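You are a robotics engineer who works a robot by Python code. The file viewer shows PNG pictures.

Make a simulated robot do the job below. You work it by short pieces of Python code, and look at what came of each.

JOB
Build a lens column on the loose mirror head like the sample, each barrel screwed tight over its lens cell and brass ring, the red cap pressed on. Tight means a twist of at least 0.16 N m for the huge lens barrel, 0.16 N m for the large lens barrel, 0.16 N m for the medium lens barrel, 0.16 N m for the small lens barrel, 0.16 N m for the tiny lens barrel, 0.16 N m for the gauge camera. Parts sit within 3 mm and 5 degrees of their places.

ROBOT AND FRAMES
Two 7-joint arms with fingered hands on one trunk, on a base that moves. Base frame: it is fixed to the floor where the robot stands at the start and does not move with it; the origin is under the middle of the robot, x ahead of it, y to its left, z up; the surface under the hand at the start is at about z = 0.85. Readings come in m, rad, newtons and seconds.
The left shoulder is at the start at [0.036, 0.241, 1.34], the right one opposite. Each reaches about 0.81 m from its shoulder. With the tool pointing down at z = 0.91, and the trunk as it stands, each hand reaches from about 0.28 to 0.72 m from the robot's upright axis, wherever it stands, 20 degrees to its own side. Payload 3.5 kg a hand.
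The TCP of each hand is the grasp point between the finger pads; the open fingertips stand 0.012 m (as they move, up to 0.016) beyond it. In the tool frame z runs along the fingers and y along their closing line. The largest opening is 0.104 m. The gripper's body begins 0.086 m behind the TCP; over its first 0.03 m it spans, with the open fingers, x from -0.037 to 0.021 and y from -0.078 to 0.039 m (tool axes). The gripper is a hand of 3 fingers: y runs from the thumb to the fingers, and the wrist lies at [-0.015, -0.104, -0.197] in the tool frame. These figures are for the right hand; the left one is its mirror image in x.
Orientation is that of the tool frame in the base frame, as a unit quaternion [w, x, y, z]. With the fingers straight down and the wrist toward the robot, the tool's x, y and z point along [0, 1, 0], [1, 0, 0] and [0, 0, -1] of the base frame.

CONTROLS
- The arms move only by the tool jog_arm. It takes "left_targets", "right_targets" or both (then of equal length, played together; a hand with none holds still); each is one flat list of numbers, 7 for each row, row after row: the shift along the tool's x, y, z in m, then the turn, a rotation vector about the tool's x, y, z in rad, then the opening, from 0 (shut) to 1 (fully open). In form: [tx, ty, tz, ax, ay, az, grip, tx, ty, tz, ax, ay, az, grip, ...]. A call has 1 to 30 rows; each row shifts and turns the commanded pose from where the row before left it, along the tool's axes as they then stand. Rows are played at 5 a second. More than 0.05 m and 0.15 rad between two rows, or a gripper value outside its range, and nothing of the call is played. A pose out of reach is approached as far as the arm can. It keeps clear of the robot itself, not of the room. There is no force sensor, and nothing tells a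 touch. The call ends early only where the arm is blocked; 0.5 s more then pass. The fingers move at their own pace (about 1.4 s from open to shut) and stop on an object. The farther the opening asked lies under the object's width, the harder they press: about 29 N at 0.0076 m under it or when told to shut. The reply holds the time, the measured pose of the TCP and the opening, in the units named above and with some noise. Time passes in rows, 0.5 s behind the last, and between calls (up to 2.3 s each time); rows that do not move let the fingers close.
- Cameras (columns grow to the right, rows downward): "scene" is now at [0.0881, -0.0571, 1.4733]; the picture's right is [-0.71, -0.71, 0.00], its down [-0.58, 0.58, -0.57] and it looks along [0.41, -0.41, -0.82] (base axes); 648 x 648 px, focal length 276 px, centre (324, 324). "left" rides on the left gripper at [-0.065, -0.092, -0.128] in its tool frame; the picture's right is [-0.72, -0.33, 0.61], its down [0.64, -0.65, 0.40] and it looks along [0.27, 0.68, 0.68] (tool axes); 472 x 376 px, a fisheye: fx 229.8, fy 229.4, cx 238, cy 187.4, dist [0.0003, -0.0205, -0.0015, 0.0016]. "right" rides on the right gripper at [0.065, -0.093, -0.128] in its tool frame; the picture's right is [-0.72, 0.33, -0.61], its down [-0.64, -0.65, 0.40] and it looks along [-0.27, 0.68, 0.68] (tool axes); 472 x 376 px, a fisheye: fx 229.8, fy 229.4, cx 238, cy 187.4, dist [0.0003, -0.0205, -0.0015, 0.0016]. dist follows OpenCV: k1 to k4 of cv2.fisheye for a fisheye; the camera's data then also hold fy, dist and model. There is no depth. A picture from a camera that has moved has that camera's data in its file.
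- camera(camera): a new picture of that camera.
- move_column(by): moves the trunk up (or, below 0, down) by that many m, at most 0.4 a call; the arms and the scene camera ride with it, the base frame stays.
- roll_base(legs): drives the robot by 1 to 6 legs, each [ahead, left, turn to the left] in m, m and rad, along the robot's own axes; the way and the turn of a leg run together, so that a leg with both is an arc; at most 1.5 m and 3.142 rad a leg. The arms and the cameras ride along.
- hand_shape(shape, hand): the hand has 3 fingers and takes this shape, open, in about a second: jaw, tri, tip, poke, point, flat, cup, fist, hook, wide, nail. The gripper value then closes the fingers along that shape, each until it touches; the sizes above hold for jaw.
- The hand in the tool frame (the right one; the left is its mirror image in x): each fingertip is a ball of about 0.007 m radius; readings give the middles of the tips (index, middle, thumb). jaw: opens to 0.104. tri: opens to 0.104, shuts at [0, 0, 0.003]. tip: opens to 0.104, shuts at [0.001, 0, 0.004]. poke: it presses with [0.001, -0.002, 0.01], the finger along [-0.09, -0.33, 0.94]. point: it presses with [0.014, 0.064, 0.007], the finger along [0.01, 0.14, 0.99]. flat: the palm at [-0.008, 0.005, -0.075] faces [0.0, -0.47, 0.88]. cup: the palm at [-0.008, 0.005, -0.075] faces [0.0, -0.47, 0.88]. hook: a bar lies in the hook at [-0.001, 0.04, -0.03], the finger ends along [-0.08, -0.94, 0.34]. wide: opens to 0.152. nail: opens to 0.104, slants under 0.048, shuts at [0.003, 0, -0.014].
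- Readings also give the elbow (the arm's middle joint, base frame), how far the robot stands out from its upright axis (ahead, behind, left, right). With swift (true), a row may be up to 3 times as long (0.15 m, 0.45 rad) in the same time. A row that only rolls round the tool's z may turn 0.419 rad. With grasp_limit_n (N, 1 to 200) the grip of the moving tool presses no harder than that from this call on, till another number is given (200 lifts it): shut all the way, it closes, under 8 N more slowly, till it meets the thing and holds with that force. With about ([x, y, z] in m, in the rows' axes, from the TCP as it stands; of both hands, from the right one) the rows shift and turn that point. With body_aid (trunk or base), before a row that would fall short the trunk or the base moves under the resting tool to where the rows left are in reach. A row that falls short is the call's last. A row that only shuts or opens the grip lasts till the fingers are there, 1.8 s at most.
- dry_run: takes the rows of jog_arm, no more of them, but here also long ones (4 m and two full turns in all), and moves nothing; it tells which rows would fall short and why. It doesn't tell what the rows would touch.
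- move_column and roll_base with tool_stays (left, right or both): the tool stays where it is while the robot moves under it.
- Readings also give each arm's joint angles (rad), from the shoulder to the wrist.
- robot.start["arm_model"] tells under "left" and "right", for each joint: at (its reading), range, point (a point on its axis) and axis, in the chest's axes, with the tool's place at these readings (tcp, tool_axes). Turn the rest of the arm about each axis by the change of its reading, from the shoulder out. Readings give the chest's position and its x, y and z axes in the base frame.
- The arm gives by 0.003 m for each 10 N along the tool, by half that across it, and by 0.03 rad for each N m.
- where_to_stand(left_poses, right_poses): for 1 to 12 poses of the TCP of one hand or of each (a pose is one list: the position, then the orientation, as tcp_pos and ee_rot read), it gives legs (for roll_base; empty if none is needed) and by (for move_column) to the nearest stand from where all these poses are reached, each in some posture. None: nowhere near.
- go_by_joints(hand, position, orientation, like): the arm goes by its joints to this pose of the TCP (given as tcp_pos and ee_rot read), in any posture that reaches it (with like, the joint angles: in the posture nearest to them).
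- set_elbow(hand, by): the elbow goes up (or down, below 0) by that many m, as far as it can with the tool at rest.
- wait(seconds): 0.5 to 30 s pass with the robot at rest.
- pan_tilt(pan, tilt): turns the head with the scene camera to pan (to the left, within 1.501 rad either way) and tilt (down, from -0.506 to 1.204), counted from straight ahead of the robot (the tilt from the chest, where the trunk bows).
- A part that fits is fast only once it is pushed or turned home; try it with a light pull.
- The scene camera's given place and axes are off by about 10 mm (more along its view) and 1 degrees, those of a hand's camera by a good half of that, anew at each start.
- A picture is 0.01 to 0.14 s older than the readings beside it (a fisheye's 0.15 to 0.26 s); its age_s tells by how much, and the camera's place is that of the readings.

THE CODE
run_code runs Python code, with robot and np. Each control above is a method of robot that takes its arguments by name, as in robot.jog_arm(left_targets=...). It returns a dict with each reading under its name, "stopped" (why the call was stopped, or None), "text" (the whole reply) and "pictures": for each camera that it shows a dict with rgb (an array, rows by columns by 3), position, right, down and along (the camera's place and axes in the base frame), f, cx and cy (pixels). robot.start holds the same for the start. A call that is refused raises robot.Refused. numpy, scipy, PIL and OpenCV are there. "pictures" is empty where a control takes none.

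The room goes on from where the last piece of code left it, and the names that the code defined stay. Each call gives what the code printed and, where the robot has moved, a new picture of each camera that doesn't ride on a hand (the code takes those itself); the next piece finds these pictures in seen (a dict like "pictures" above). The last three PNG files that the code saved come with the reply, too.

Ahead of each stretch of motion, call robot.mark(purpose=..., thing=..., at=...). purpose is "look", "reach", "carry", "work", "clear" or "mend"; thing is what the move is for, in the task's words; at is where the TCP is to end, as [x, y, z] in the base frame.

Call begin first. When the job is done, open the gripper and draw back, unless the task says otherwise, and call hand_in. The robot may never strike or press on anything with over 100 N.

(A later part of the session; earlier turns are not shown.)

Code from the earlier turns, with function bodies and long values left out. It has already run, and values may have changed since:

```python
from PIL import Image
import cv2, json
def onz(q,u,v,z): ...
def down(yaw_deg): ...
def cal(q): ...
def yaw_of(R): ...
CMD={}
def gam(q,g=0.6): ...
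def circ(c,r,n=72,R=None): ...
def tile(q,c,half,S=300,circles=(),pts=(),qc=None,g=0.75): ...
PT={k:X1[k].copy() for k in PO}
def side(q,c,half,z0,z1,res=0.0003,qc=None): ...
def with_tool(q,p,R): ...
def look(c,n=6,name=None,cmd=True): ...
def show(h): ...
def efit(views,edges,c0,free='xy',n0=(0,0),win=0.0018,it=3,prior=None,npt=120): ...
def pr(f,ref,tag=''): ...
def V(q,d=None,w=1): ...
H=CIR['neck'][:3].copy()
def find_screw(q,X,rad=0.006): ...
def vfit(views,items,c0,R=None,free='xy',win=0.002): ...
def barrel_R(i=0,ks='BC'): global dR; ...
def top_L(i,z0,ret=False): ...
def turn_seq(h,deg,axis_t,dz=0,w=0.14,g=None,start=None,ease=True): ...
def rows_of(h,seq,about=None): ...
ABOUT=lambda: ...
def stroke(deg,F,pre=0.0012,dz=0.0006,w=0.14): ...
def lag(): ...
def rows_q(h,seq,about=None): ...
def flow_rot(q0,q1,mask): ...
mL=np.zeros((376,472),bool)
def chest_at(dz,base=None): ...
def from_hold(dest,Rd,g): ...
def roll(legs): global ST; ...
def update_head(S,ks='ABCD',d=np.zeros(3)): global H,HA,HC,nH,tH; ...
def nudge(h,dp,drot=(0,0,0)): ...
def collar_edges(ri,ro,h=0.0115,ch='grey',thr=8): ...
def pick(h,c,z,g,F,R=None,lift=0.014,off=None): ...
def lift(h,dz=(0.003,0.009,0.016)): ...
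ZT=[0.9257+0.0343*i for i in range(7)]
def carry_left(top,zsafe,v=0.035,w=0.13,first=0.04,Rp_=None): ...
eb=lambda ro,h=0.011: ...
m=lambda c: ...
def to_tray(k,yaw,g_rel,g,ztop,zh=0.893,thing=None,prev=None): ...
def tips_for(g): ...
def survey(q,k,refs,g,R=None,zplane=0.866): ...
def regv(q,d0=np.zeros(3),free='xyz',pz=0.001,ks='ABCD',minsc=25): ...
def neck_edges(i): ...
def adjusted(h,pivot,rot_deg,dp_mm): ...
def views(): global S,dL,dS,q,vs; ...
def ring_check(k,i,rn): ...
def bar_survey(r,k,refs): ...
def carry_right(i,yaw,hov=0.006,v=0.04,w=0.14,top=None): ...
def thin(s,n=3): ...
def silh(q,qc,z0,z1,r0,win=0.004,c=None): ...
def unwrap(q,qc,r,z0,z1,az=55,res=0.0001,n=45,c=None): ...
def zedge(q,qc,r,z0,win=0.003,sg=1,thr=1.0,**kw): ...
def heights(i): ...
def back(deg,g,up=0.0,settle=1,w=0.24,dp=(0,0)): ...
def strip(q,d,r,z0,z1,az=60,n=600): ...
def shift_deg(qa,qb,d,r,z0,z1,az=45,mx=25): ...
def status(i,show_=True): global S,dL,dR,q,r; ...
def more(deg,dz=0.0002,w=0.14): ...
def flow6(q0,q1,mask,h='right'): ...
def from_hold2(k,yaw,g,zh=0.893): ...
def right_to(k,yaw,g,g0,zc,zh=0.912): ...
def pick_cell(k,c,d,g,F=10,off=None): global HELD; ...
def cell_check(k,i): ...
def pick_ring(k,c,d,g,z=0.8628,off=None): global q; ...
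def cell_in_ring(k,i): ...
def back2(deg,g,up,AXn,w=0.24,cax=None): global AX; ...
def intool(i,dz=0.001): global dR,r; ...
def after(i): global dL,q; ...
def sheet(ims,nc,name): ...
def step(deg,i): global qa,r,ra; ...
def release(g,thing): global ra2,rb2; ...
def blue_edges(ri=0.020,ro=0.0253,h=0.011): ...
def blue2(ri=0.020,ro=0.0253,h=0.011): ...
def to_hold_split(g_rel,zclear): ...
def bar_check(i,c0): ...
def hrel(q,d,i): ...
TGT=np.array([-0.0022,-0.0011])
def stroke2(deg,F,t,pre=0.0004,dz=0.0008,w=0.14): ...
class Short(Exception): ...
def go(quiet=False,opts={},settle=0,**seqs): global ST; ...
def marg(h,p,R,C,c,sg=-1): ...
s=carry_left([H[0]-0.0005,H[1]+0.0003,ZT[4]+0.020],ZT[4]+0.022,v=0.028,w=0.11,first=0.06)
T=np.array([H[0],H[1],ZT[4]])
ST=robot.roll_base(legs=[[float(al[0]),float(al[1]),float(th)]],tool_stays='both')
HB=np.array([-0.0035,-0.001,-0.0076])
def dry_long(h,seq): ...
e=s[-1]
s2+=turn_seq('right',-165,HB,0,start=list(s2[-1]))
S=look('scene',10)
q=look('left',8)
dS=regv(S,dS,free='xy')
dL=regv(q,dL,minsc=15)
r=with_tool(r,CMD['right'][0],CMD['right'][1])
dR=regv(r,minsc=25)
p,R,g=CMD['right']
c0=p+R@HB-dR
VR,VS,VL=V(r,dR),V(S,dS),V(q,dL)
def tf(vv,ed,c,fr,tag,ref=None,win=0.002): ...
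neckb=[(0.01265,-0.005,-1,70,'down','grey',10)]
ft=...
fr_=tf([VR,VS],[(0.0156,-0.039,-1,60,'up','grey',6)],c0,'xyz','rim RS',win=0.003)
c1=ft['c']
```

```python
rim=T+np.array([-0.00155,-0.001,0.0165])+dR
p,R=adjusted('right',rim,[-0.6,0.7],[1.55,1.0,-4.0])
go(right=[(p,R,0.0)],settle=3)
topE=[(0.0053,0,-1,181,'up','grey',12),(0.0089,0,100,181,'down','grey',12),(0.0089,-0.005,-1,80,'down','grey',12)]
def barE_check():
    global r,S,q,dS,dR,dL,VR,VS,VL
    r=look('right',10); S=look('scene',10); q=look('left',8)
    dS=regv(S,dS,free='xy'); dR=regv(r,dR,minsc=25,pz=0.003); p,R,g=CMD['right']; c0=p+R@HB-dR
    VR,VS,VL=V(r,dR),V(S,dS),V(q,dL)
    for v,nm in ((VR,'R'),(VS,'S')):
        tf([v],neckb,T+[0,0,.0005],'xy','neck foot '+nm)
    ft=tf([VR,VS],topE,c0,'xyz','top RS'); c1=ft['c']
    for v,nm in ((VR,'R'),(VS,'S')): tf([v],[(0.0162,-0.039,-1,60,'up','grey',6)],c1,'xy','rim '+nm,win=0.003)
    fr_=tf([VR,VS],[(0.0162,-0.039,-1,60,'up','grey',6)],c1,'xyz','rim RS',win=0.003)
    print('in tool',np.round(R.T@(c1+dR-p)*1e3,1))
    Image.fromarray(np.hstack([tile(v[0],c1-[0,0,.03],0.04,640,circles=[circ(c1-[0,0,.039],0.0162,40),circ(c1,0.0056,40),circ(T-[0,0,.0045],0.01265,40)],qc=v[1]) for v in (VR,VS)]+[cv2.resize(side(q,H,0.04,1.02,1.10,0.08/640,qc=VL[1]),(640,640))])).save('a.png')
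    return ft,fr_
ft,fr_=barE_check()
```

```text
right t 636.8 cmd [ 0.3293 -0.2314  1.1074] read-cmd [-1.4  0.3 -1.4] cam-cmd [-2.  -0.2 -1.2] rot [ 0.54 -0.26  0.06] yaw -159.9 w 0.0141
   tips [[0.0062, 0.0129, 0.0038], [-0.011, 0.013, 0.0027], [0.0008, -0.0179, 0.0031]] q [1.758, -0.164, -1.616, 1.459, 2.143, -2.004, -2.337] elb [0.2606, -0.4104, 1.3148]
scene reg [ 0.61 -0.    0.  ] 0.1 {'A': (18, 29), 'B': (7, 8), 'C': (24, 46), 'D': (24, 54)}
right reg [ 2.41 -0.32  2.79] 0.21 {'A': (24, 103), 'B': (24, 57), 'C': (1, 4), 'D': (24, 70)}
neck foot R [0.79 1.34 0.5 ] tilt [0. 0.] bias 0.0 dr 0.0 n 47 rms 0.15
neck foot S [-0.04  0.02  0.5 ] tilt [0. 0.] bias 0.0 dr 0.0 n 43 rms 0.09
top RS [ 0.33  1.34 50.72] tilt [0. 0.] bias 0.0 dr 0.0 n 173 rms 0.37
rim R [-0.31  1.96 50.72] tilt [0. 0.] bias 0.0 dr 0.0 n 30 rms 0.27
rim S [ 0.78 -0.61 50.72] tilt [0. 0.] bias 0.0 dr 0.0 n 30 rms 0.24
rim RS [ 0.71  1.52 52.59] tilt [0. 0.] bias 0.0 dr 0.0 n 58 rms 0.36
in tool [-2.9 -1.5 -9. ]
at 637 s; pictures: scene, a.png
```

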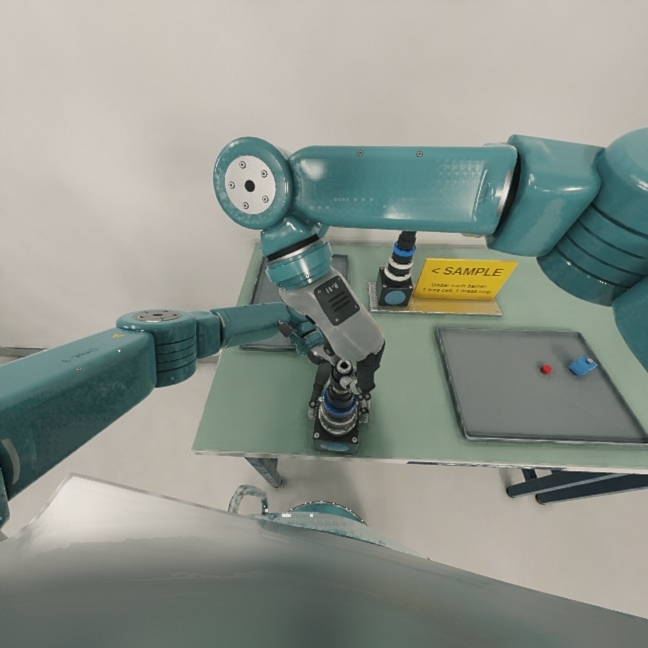

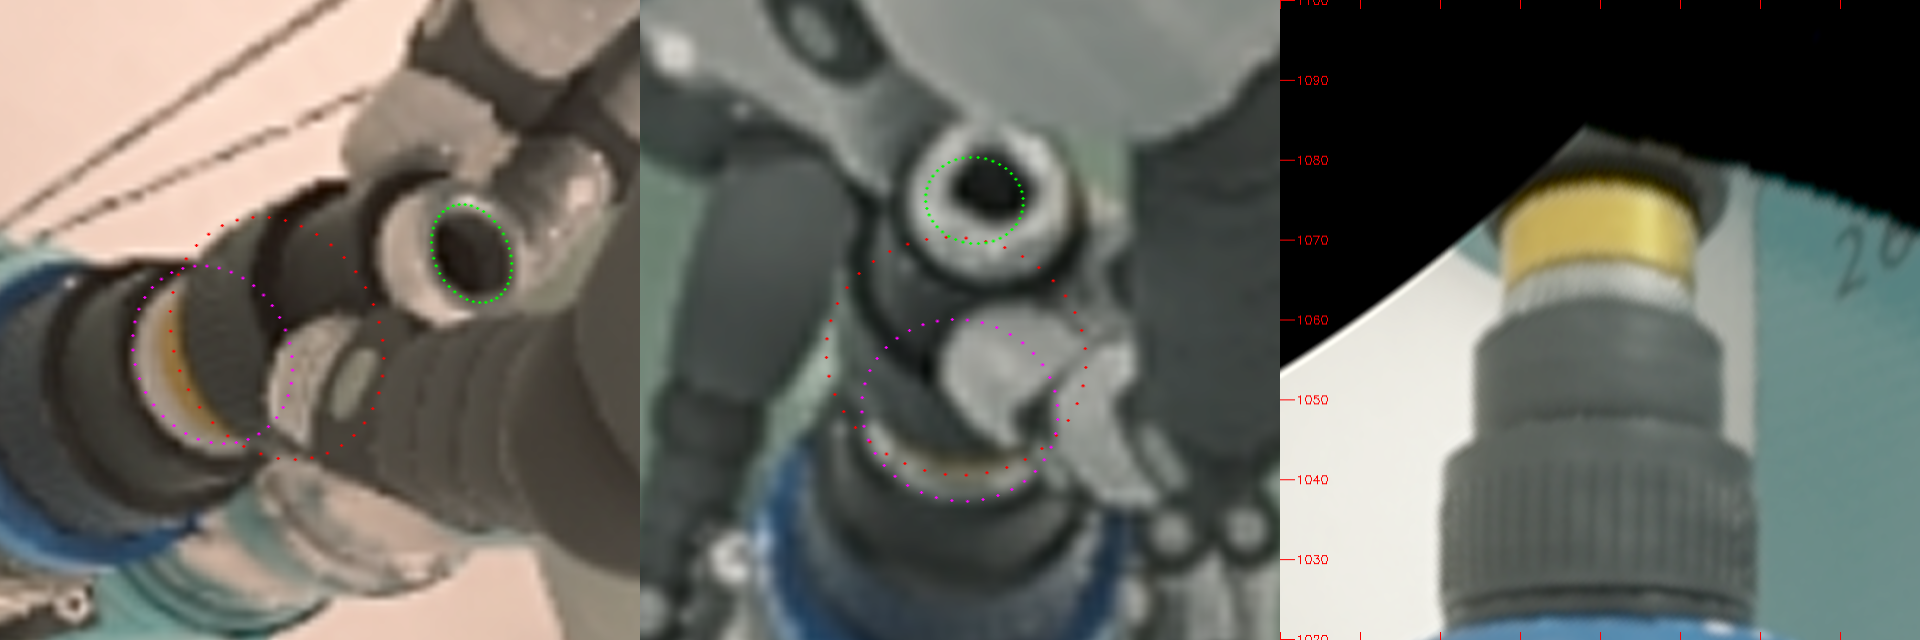

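```python
def relviews():
    global VR,VS
    o=[]
    for q_,d_ in ((r,dR),(S,dS)):
        f=efit([V(q_,d_)],neckb,T+[0,0,.0005],'xy',win=0.002); o.append(V(q_,d_+np.r_[(f['c']-T)[:2],0]))
    VR,VS=o
relviews(); c0=T+[0,0,0.052]
for v,nm in ((VR,'R'),(VS,'S')): tf([v],topE,c0,'xy','top '+nm,win=0.0025)
ft=tf([VR,VS],topE,c0,'xyz','top RS'); c1=ft['c']
for v,nm in ((VR,'R'),(VS,'S')): tf([v],[(0.0156,-0.039,-1,60,'up','grey',6)],c1,'xy','rim '+nm,win=0.002)
fr_=tf([VR,VS],[(0.0156,-0.039,-1,60,'up','grey',6)],c1,'xyz','rim RS',win=0.002)
print('ring',silh(q,VL[1],1.066,1.069,0.0124,0.002),'skirt',silh(q,VL[1],1.0735,1.075,0.0156,0.002))
Image.fromarray(np.hstack([tile(v[0],c1-[0,0,.03],0.035,640,circles=[circ(c1-[0,0,.039],0.0156,40),circ(c1,0.0056,40),circ(T-[0,0,.0045],0.01265,40)],qc=v[1]) for v in (VR,VS)]+[cv2.resize(side(q,H,0.025,1.045,1.095,0.05/640,qc=VL[1]),(640,640))])).save('a.png')
```

```text
top R [ 0.77 -0.07 52.  ] tilt [0. 0.] bias 0.0 dr 0.0 n 113 rms 0.3
top S [ 0.49 -0.78 52.  ] tilt [0. 0.] bias 0.0 dr 0.0 n 210 rms 0.28
top RS [ 0.58 -0.47 51.95] tilt [0. 0.] bias 0.0 dr 0.0 n 323 rms 0.35
rim R [ 0.29  0.48 51.95] tilt [0. 0.] bias 0.0 dr 0.0 n 32 rms 0.27
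rim S [-0.34 -0.31 51.95] tilt [0. 0.] bias 0.0 dr 0.0 n 31 rms 0.21
rim RS [ 0.06  0.24 51.7 ] tilt [0. 0.] bias 0.0 dr 0.0 n 62 rms 0.27
ring (np.float64(-0.25), np.float64(12.15), array([-0.28,  0.96])) skirt (np.float64(1.02), np.float64(14.88), array([-0.28,  0.96]))
at 637 s; pictures: a.png
```

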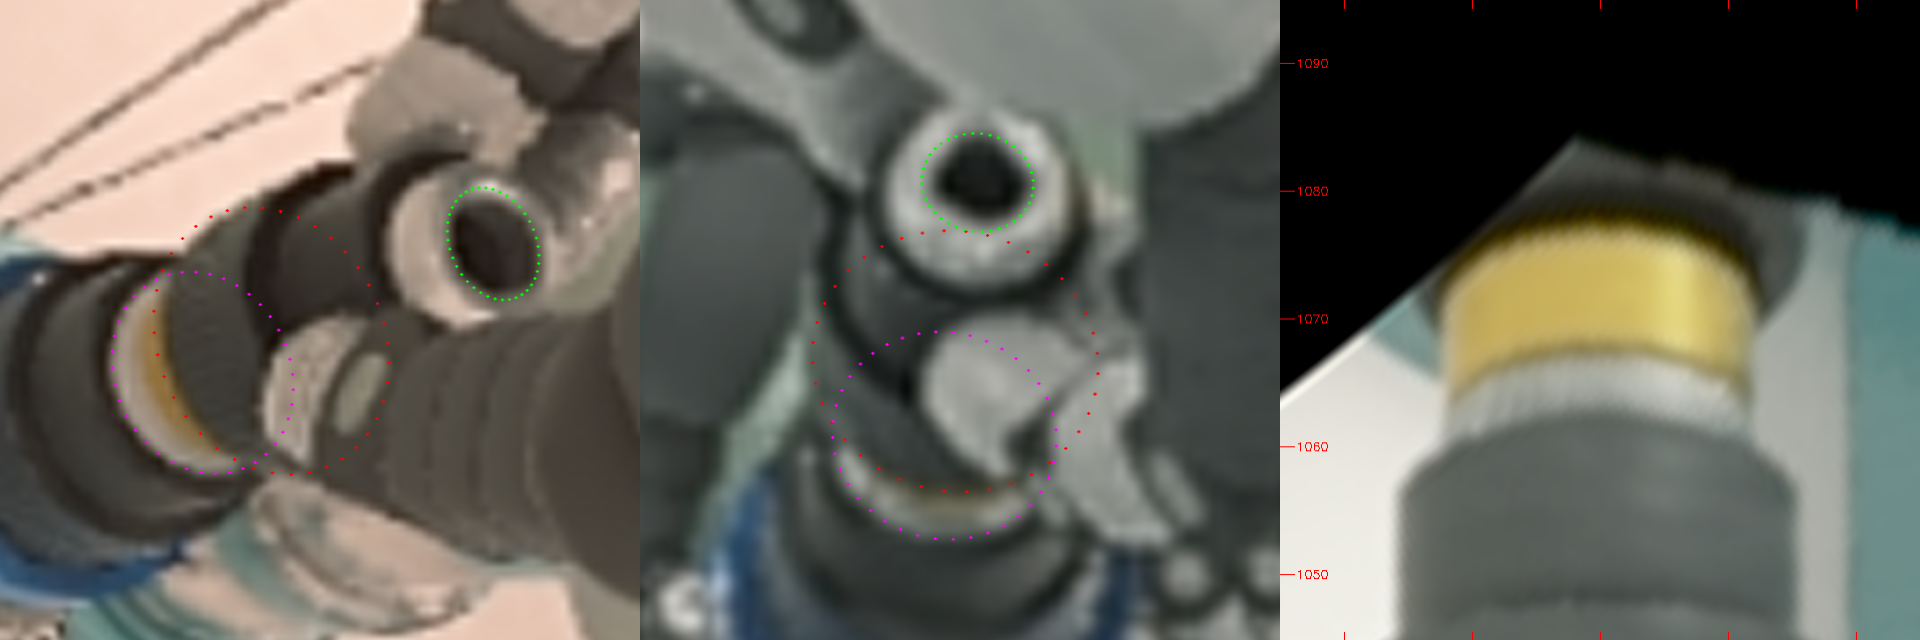

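```python
p,R,g=CMD['right']; p=p+[0,-0.0004,0]
go(right=[(p-[0,0,z],R,g) for z in (0.001,0.003,0.005,0.0075)],settle=2)
r=look('right',10); S=look('scene',10); q=look('left',8); dL=regv(q,dL,minsc=15); VL=V(q,dL)
c0=T+[0,0,0.0445]; VR=V(r,dR+[0.0008,0.0013,0]); VS=V(S,dS)
for v,nm in ((VR,'R'),(VS,'S')): tf([v],topE,c0,'xy','top '+nm,win=0.0025)
ft=tf([VR,VS],topE,c0,'xyz','top RS'); c1=ft['c']
print('skirt',silh(q,VL[1],1.070,1.073,0.0156,0.002))
Image.fromarray(np.hstack([tile(v[0],c1-[0,0,.03],0.035,640,circles=[circ(c1-[0,0,.039],0.0156,40),circ(c1,0.0056,40)],qc=v[1]) for v in (VR,VS)]+[cv2.resize(side(q,H,0.025,1.045,1.095,0.05/640,qc=VL[1]),(640,640))])).save('a.png')
```

```text
right t 638.1 cmd [ 0.3293 -0.2318  1.0999] read-cmd [-0.6  1.1 -2.2] cam-cmd [-0.4  0.1 -2.2] rot [ 0.55 -0.24  0.01] yaw -160.0 w 0.0141
   tips [[0.0062, 0.0129, 0.0038], [-0.011, 0.013, 0.0027], [0.0008, -0.0179, 0.0031]] q [1.744, -0.168, -1.627, 1.454, 2.128, -1.997, -2.344] elb [0.2659, -0.4094, 1.3082]
left reg [ 1.14 -0.42 -0.52] 0.77 {'A': (24, 53), 'B': (19, 51), 'C': (0, 1), 'D': (14, 38)}
top R [ 0.81 -0.38 44.5 ] tilt [0. 0.] bias 0.0 dr 0.0 n 122 rms 0.31
top S [ 1.83 -0.72 44.5 ] tilt [0. 0.] bias 0.0 dr 0.0 n 210 rms 0.33
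top RS [ 1.48 -0.52 45.17] tilt [0. 0.] bias 0.0 dr 0.0 n 334 rms 0.33
skirt (np.float64(0.2), np.float64(15.9), array([-0.28,  0.96]))
at 638 s; pictures: scene, a.png
```

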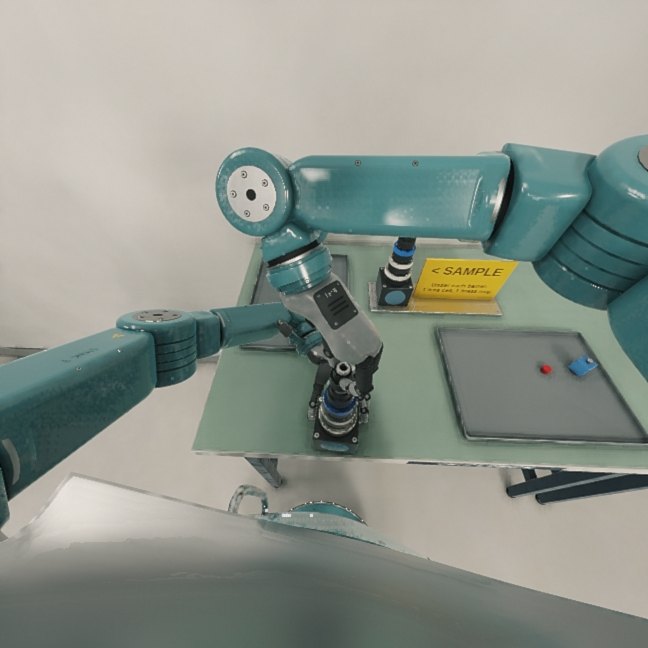

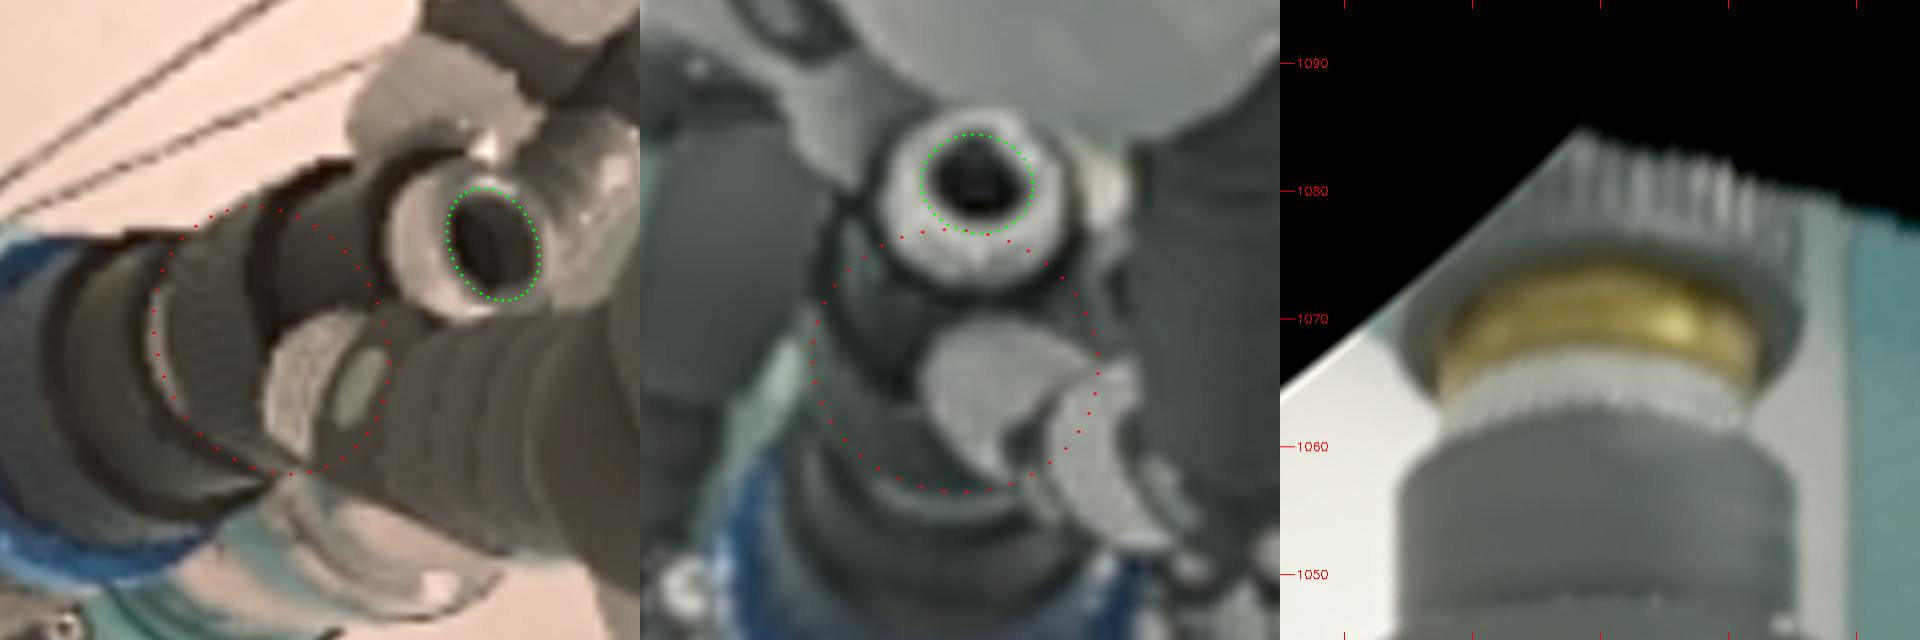

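```python
p,R,g=CMD['right']; p=p+[-0.0007,0,0]
go(right=[(p-[0,0,z],R,g) for z in (0.002,0.0045,0.0065,0.008)],settle=2)
r=look('right',10); S=look('scene',10); q=look('left',8); dL=regv(q,dL,minsc=15); VL=V(q,dL)
c0=T+[0,0,0.0375]; VR=V(r,dR+[0.0008,0.0013,0]); VS=V(S,dS)
for v,nm in ((VR,'R'),(VS,'S')): tf([v],topE,c0,'xy','top '+nm,win=0.0025)
ft=tf([VR,VS],topE,c0,'xyz','top RS'); c1=ft['c']
print('skirt',silh(q,VL[1],1.064,1.068,0.0156,0.002)); hrel(q,dL,4)
Image.fromarray(np.hstack([tile(v[0],c1-[0,0,.03],0.035,640,circles=[circ(c1-[0,0,.039],0.0156,40),circ(c1,0.0056,40)],qc=v[1]) for v in (VR,VS)]+[cv2.resize(side(q,H,0.025,1.045,1.095,0.05/640,qc=VL[1]),(640,640))])).save('a.png')
```

```text
right t 639.4 cmd [ 0.3287 -0.2317  1.0919] read-cmd [-1.7  0.1 -0.6] cam-cmd [-0.2 -0.2 -0.6] rot [ 0.51 -0.34 -0.05] yaw -160.0 w 0.014
   tips [[0.0062, 0.0129, 0.0038], [-0.011, 0.013, 0.0027], [0.0008, -0.0179, 0.0031]] q [1.751, -0.162, -1.649, 1.468, 2.133, -1.97, -2.349] elb [0.2595, -0.4118, 1.3101]
left reg [ 0.96 -0.5  -0.6 ] 0.7 {'A': (24, 46), 'B': (19, 45), 'C': (0, 1), 'D': (16, 42)}
top R [ 0.71  0.11 37.5 ] tilt [0. 0.] bias 0.0 dr 0.0 n 137 rms 0.27
top S [-0.15 -0.61 37.5 ] tilt [0. 0.] bias 0.0 dr 0.0 n 206 rms 0.27
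top RS [ 0.13 -0.11 37.03] tilt [0. 0.] bias 0.0 dr 0.0 n 353 rms 0.36
skirt (np.float64(-0.58), np.float64(16.12), array([-0.28,  0.96]))
skirt foot -0.68 (16, np.float64(0.14)) collar2 foot -1.64 (43, np.float64(0.24)) diff 0.96
at 639 s; pictures: scene, a.png
```

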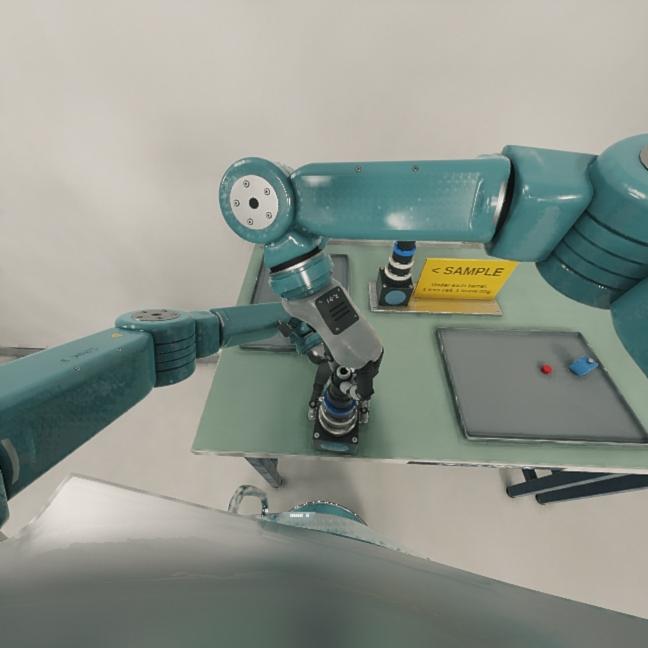

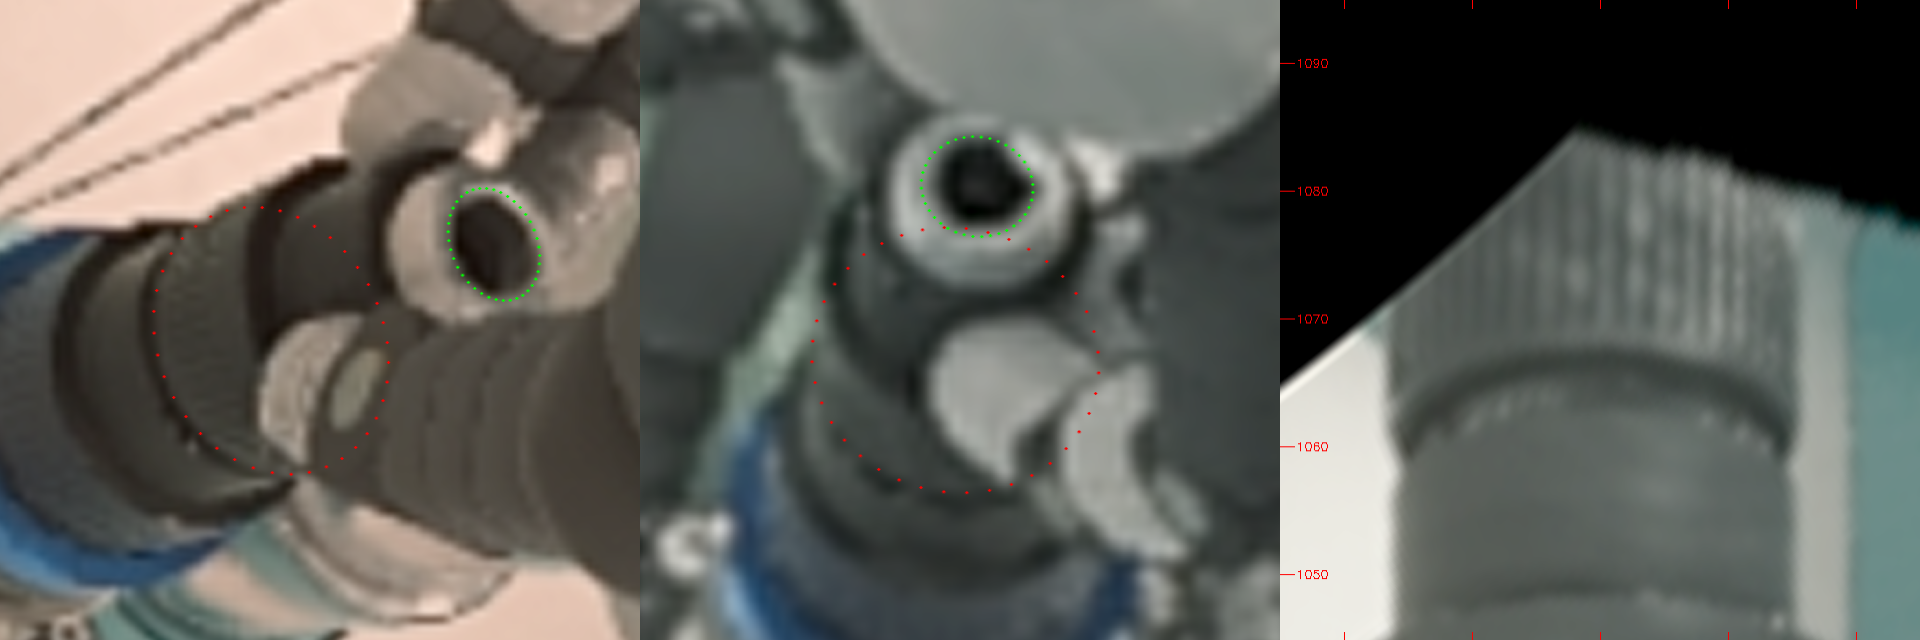

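```python
AX=np.array([-0.003,-0.0012]); qref=q
robot.mark(purpose="work",thing="tiny lens barrel",at=[float(v) for v in CMD['right'][0]])
more(165,0.0003); TOT=165
def afterE(ht=None):
    global q,dL,r,S
    q=look('left',8); dL=regv(q,dL,minsc=15); print('left turn',flow_rot(qref,q,mL))
    r=look('right',8); p,R,g=CMD['right']
    f=efit([V(r)],topE,p+R@np.r_[AX,HB[2]],'xy',win=.003); print('barrel in hand',np.round(R.T@(f['c']-p)*1e3,1),f['n'],f['rms'])
    qc=V(q,dL)[1]; print('skirt',silh(q,qc,1.064,1.068,0.0156,0.002)[:2],'foot',zedge(q,qc,0.0158,1.060,0.003,1,az=40,thr=0.3))
    S=look('scene',6)
    Image.fromarray(np.hstack([tile(r,p,0.04,640),tile(S,T+[0,0,.01],0.05,640),cv2.resize(side(q,H,0.025,1.045,1.095,0.05/640,qc=qc),(640,640))])).save('a.png')
afterE()
```

```text
right t 644.4 cmd [ 0.3281 -0.2254  1.0916] read-cmd [-2.4 -0.1 -1. ] cam-cmd [-0.8 -0.  -0.9] rot [ 0.36 -0.21  0.05] yaw 35.0 w 0.0141
   tips [[0.0062, 0.0129, 0.0038], [-0.0108, 0.0142, 0.0043], [0.0008, -0.0179, 0.0031]] q [2.173, 0.365, -2.018, 2.365, 1.077, -0.63, 1.155] elb [0.149, -0.5311, 1.4154]
left reg [ 0.4  -0.21 -0.95] 0.92 {'A': (24, 40), 'B': (16, 54), 'C': (0, 1), 'D': (16, 44)}
left turn (array([ 0.001,  0.093, -0.063]), 35, 42)
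barrel in hand [-4.6 -0.2 -7.6] 163 0.26
skirt (np.float64(-0.03), np.float64(16.17)) foot (np.float64(1.0597133333333333), 45, np.float64(0.1))
at 644 s; pictures: scene, a.png
```

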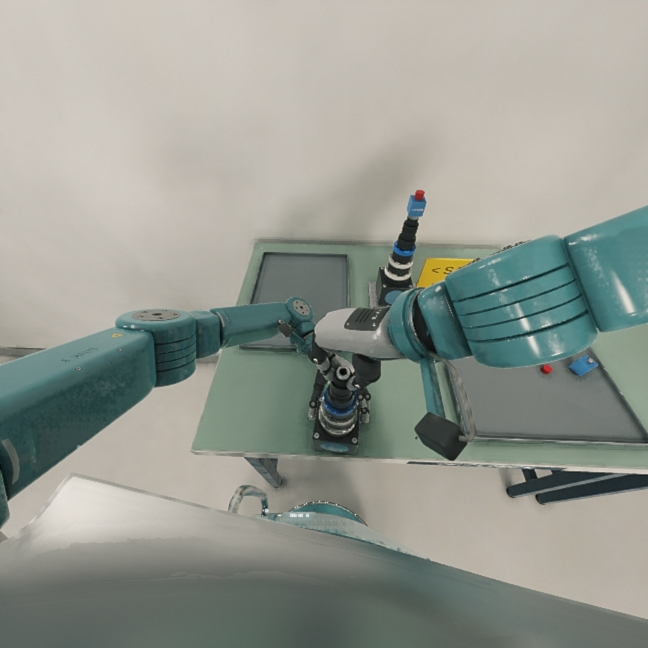

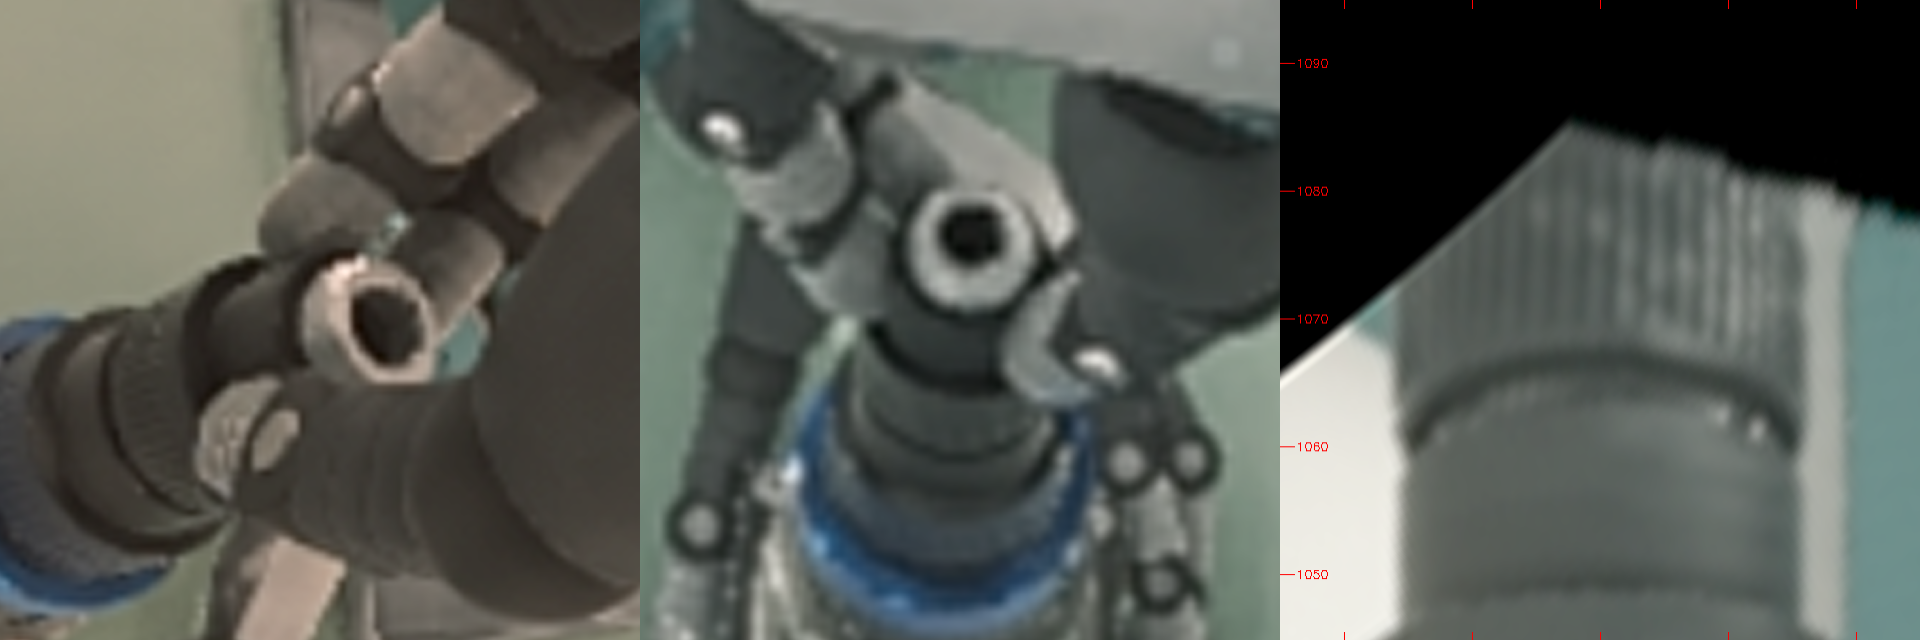

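```python
def back3(deg,g,up,AXn,w=0.24,shift=(0,0)):
    global AX
    p,R,_=CMD['right']; c0=p+R@np.r_[AX,0]+np.r_[shift,0]; R1=down(yaw_of(R)); p1=c0-R1@np.r_[AXn,0]+[0,0,up]; AX=np.array(AXn)
    s=[(p,R,g),(p1,R1,g)]; s+=turn_seq('right',deg,AX,0,w=w,g=g,start=list(s[-1]))
    return go(right=s,opts=ABOUT(),settle=2,quiet=True)
def intoolE(dz):
    global r
    r=look('right',8); p,R,g=CMD['right']; c=p+R@np.r_[AX,0]; c[2]=c[2]+dz
    f=efit([V(r)],topE,c,'xy',win=.003); t=R.T@(f['c']-p); print('in tool',np.round(t*1e3,1),f['n'],f['rms'],'cmd axis-H',np.round((p+R@np.r_[AX,0]-H)[:2]*1e3,1)); return t
back3(165,0.44,-0.013,(-0.0026,-0.0008)); show('right'); HB=np.array([-0.0026,-0.0008,-0.0216])
t=intoolE(0.0216); S=look('scene',8); q=look('left',8); dL=regv(q,dL,minsc=15); dR=regv(r,minsc=25,pz=0.001)
ft=tf([V(r,dR),V(S,dS)],topE,T+[0,0,.037],'xyz','top RS'); print(CMD['right'][1].T@(ft['c']+dR-CMD['right'][0])*1e3)
Image.fromarray(np.hstack([tile(r,CMD['right'][0],0.04,640),tile(S,T+[0,0,.01],0.05,640),cv2.resize(side(q,H,0.04,1.02,1.10,0.08/640,qc=V(q,dL)[1]),(640,640))])).save('a.png')
```

```text
right t 649.4 cmd [ 0.329  -0.2313  1.0786] read-cmd [-1.1 -0.2 -1. ] cam-cmd [-0.6 -1.1 -1.1] rot [ 0.46 -0.17  0.05] yaw -159.9 w 0.0456
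   tips [[0.0064, 0.0302, 0.004], [-0.0107, 0.0294, 0.0033], [0.0, -0.0307, 0.0036]] q [1.758, -0.161, -1.686, 1.475, 2.129, -1.925, -2.372] elb [0.26, -0.411, 1.3053]
in tool [ -6.6   1.5 -21.6] 149 0.25 cmd axis-H [1.7 0.6]
left reg [-1.93 -0.98 -2.29] 0.4 {'A': (24, 34), 'B': (17, 55), 'C': (0, 1), 'D': (13, 34)}
right reg [-0.14  1.35  1.56] 0.41 {'A': (24, 86), 'B': (24, 68), 'C': (0, 0), 'D': (22, 55)}
top RS [-0.82  0.09 37.58] tilt [0. 0.] bias 0.0 dr 0.0 n 177 rms 0.3
[ -4.3366203    1.42125567 -23.46498854]
at 649 s; pictures: scene, a.png
```

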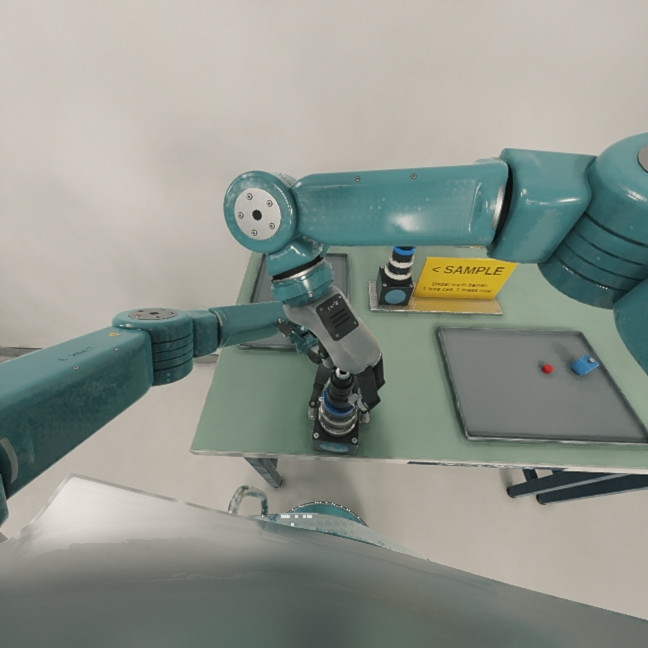

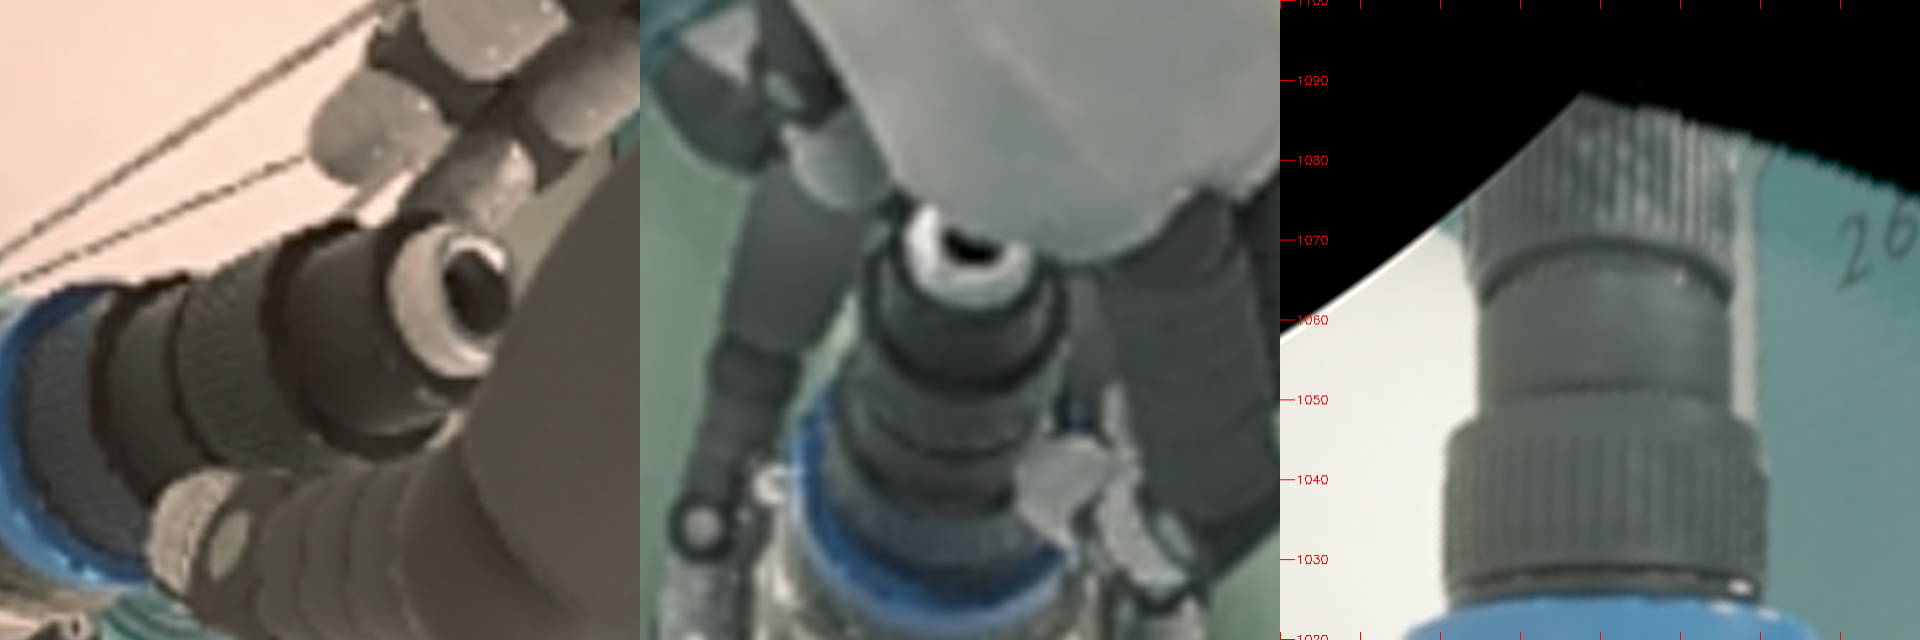

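```python
S=look('scene',12); dS1=regv(S,dS,free='xy'); print(dS,ST['chest position'],S['position'])
print('left flow',flow_rot(qref,q,mL)); show('left')
for k in ['sampscr']:
    u,n,sc=find_screw(S,PT[k]+dS,0.004); print(k,n,sc,np.round((onz(cal(S),*u,PT[k][2])-PT[k])*1e3,1))
r=look('right',12); dR=regv(r,minsc=25,pz=0.003); VR=V(r,dR); VS=V(S,dS1)
for v,nm in ((VR,'R'),(VS,'S')):
    tf([v],[(0.0253,-0.011,-1,70,'down','blue',6)],np.r_[H[:2],ZT[3]-0.0087],'xy','blue '+nm)
    tf([v],topE,T+[0,0,.037],'xy','top '+nm,win=0.003)
ft=tf([VR,VS],topE,T+[0,0,.037],'xyz','top RS',win=0.003); print(CMD['right'][1].T@(ft['c']+dR-CMD['right'][0])*1e3)
sheet([tile(v[0],T-[0,0,.06],0.1,800,circles=[circ(ft['c'],0.0089,30)]+[circ(PT['scr'+k],0.004,10) for k in 'ABCD'],qc=v[1]) for v in (VR,VS)],2,'a.png')
sheet([cv2.resize(gam(x)['rgb'],(944,752),interpolation=cv2.INTER_CUBIC) for x in (qref,q)],2,'b.png')
```

```text
scene reg [-0.22  0.12  0.  ] 0.26 {'A': (19, 32), 'B': (0, 6), 'C': (24, 46), 'D': (24, 58)}
[ 6.05146388e-04 -7.77367455e-07  0.00000000e+00] [0.0834, -0.1095, 1.2783] [ 0.1791 -0.1479  1.415 ]
left flow (array([-0.025,  0.127, -0.053]), 34, 42)
left t 649.4 cmd [ 0.3432 -0.236   0.888 ] read-cmd [ 2.3 -1.8  0.3] cam-cmd [1.6 0.3 1.2] rot [-0.1  -0.03  0.54] yaw -113.7 w 0.0952
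   tips [[-0.0065, 0.0536, 0.0036], [0.0107, 0.0466, 0.008], [-0.0006, -0.0487, 0.0047]] q [1.0, 0.243, -1.546, 0.819, 2.438, -1.484, -0.754] elb [0.4553, -0.001, 1.0968]
sampscr 5 20.550973389353643 [ 0.2 -0.   0. ]
right reg [0.26 1.22 2.83] 0.39 {'A': (24, 82), 'B': (24, 65), 'C': (0, 0), 'D': (22, 52)}
blue R [ -0.29   0.94 -43.  ] tilt [0. 0.] bias 0.0 dr 0.0 n 44 rms 0.2
top R [ 0.52  1.69 37.  ] tilt [0. 0.] bias 0.0 dr 0.0 n 136 rms 0.35
blue S [ -0.87   0.11 -43.  ] tilt [0. 0.] bias 0.0 dr 0.0 n 46 rms 0.26
top S [ 0.12 -0.53 37.  ] tilt [0. 0.] bias 0.0 dr 0.0 n 132 rms 0.18
top RS [-2.05  2.28 34.43] tilt [0. 0.] bias 0.0 dr 0.0 n 202 rms 0.29
[ -6.55353282   1.49433702 -21.58345597]
at 649 s; pictures: a.png, b.png
```

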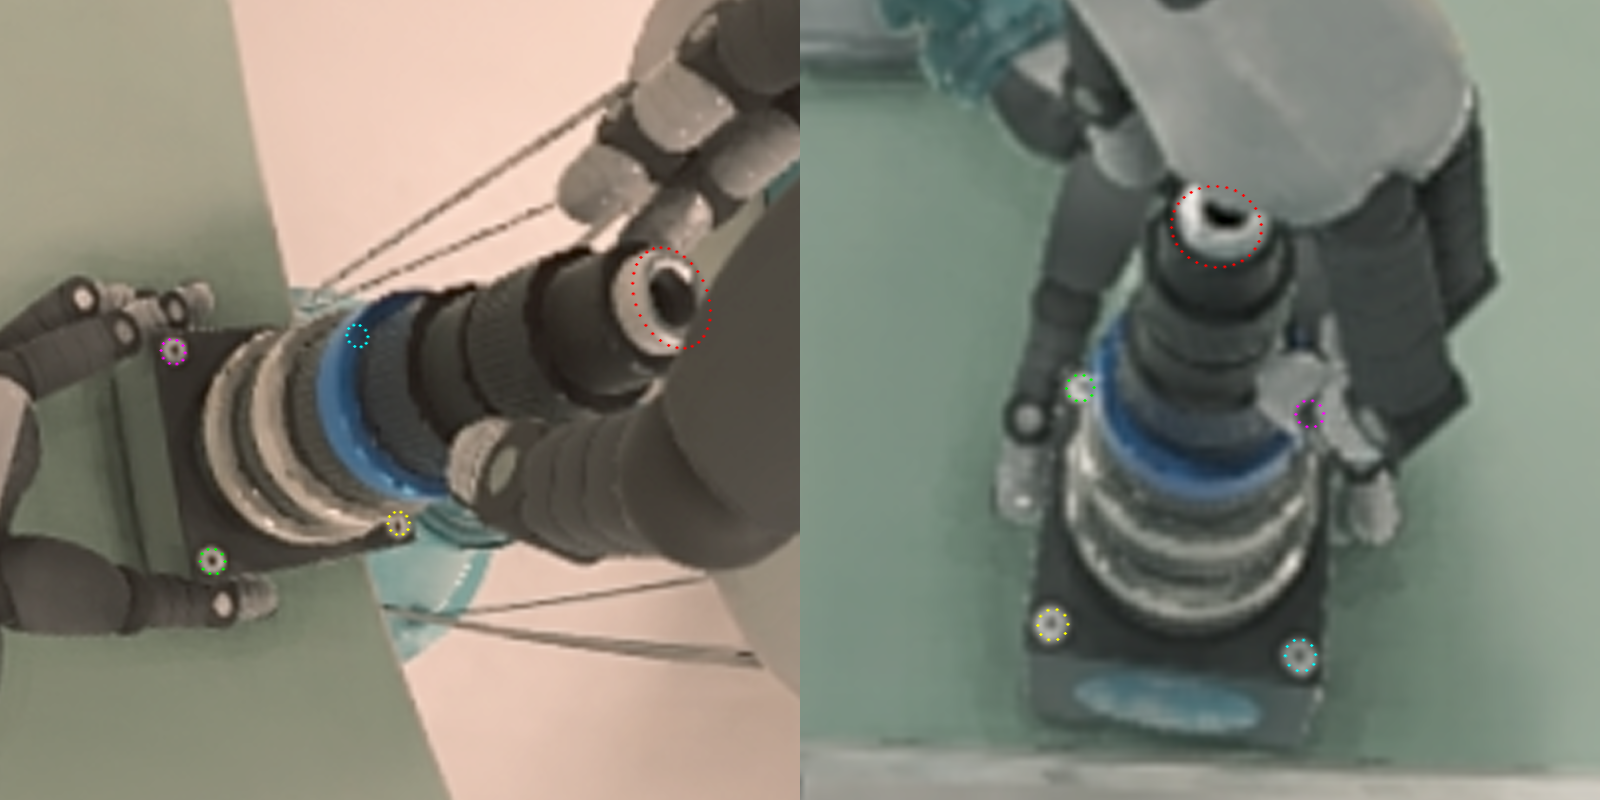

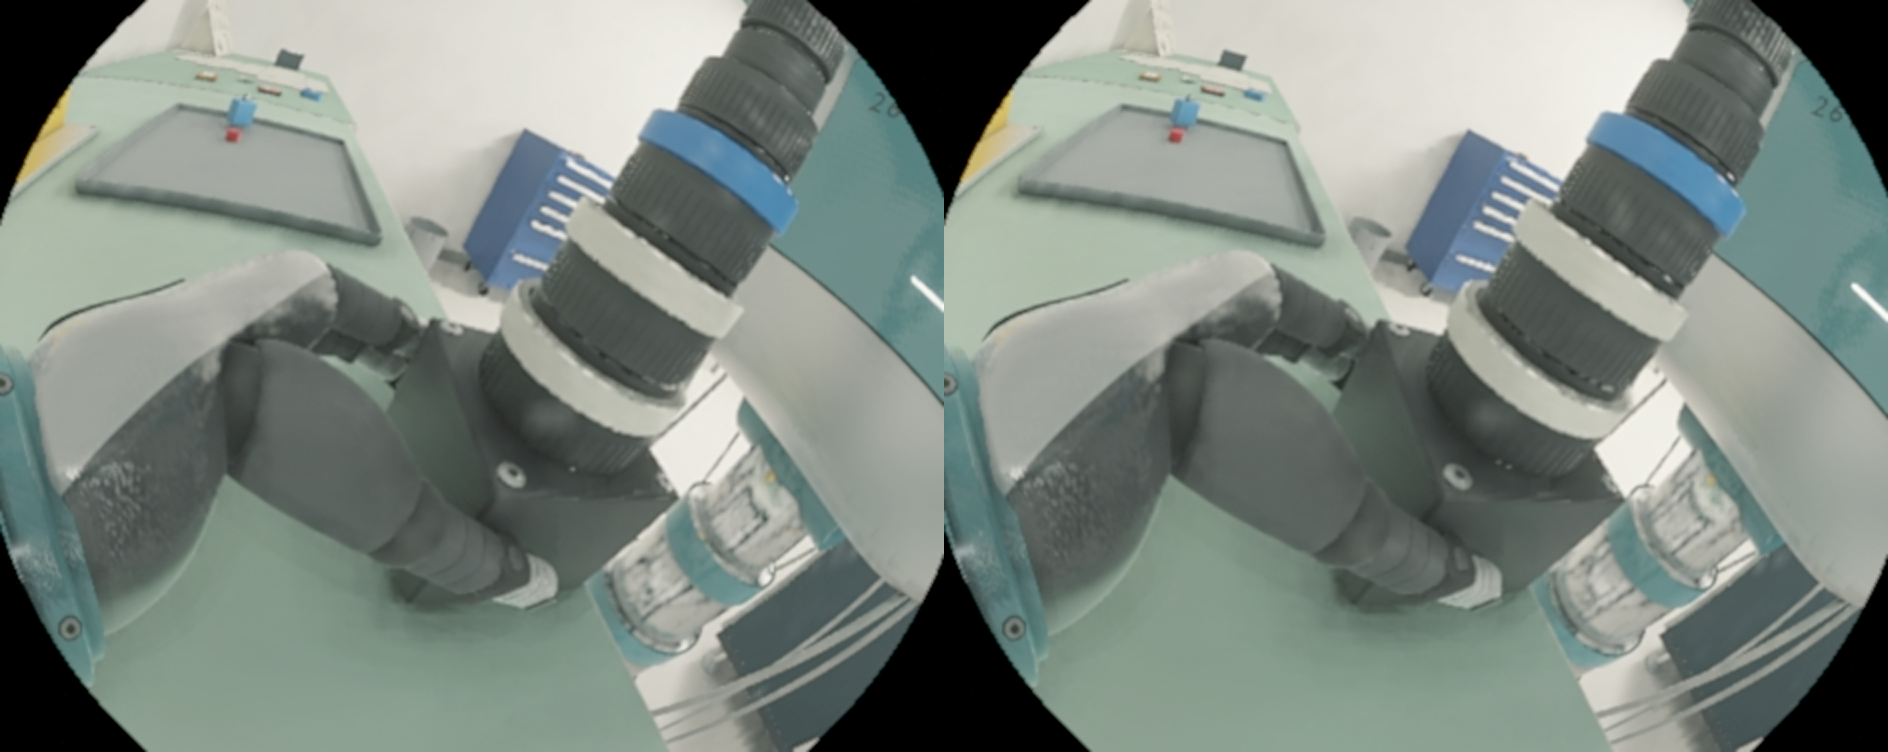

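```python
update_head(S,'ACD',dS); T=np.array([H[0],H[1],ZT[4]])
def stroke3(deg,F,t,up=0.0,dz=0.0005,w=0.14,drift=(0,0)):
    global TOT
    p,R,g=CMD['right']; e=np.clip(np.array(t[:2])-TGT,-0.003,0.003); s=[]
    if np.abs(e).max()>0.0006 or up: p=p+R@np.r_[e,0]+[0,0,up]; s=[(p,R,g)]
    s+=[(p,R,0.0)]; ts=turn_seq('right',-deg,AX,-dz,w=w,start=list(s[-1])); n=len(ts)
    s+=[(a+np.r_[drift,0]*(i+1)/n,b,c) for i,(a,b,c) in enumerate(ts)]; TOT+=deg
    go(right=s,opts=dict(grasp_limit_n=F),settle=1); print('total',TOT)
TGT=np.array([-0.0026,-0.0009])
stroke3(165,15,(-0.0051,-0.0007),up=0.0015,drift=(0,-0.001)); afterE()
```

```text
head [ 0.3261 -0.2291  0.9215] yaw -27.0 ['A', 'C', 'D'] res 0.22
right t 655.6 cmd [ 0.327  -0.2247  1.0796] read-cmd [-1.9  0.7 -1.3] cam-cmd [-1.4 -0.1 -0.4] rot [ 0.32 -0.12 -0.08] yaw 34.9 w 0.0245
   tips [[0.0062, 0.0175, 0.0027], [-0.0112, 0.0176, 0.0045], [0.0003, -0.0209, 0.003]] q [2.147, 0.342, -2.028, 2.361, 1.04, -0.651, 1.18] elb [0.1583, -0.5258, 1.4105]
total 330
left reg [ 1.63  0.85 -0.57] 0.67 {'A': (24, 44), 'B': (16, 55), 'C': (0, 1), 'D': (14, 46)}
left turn (array([-0.122,  0.145, -0.211]), 31, 42)
barrel in hand [ -3.4  -1.6 -21.6] 188 0.29
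skirt (np.float64(-0.72), np.float64(16.02)) foot (np.float64(1.0587), 43, np.float64(0.16))
at 656 s; pictures: scene, a.png
```

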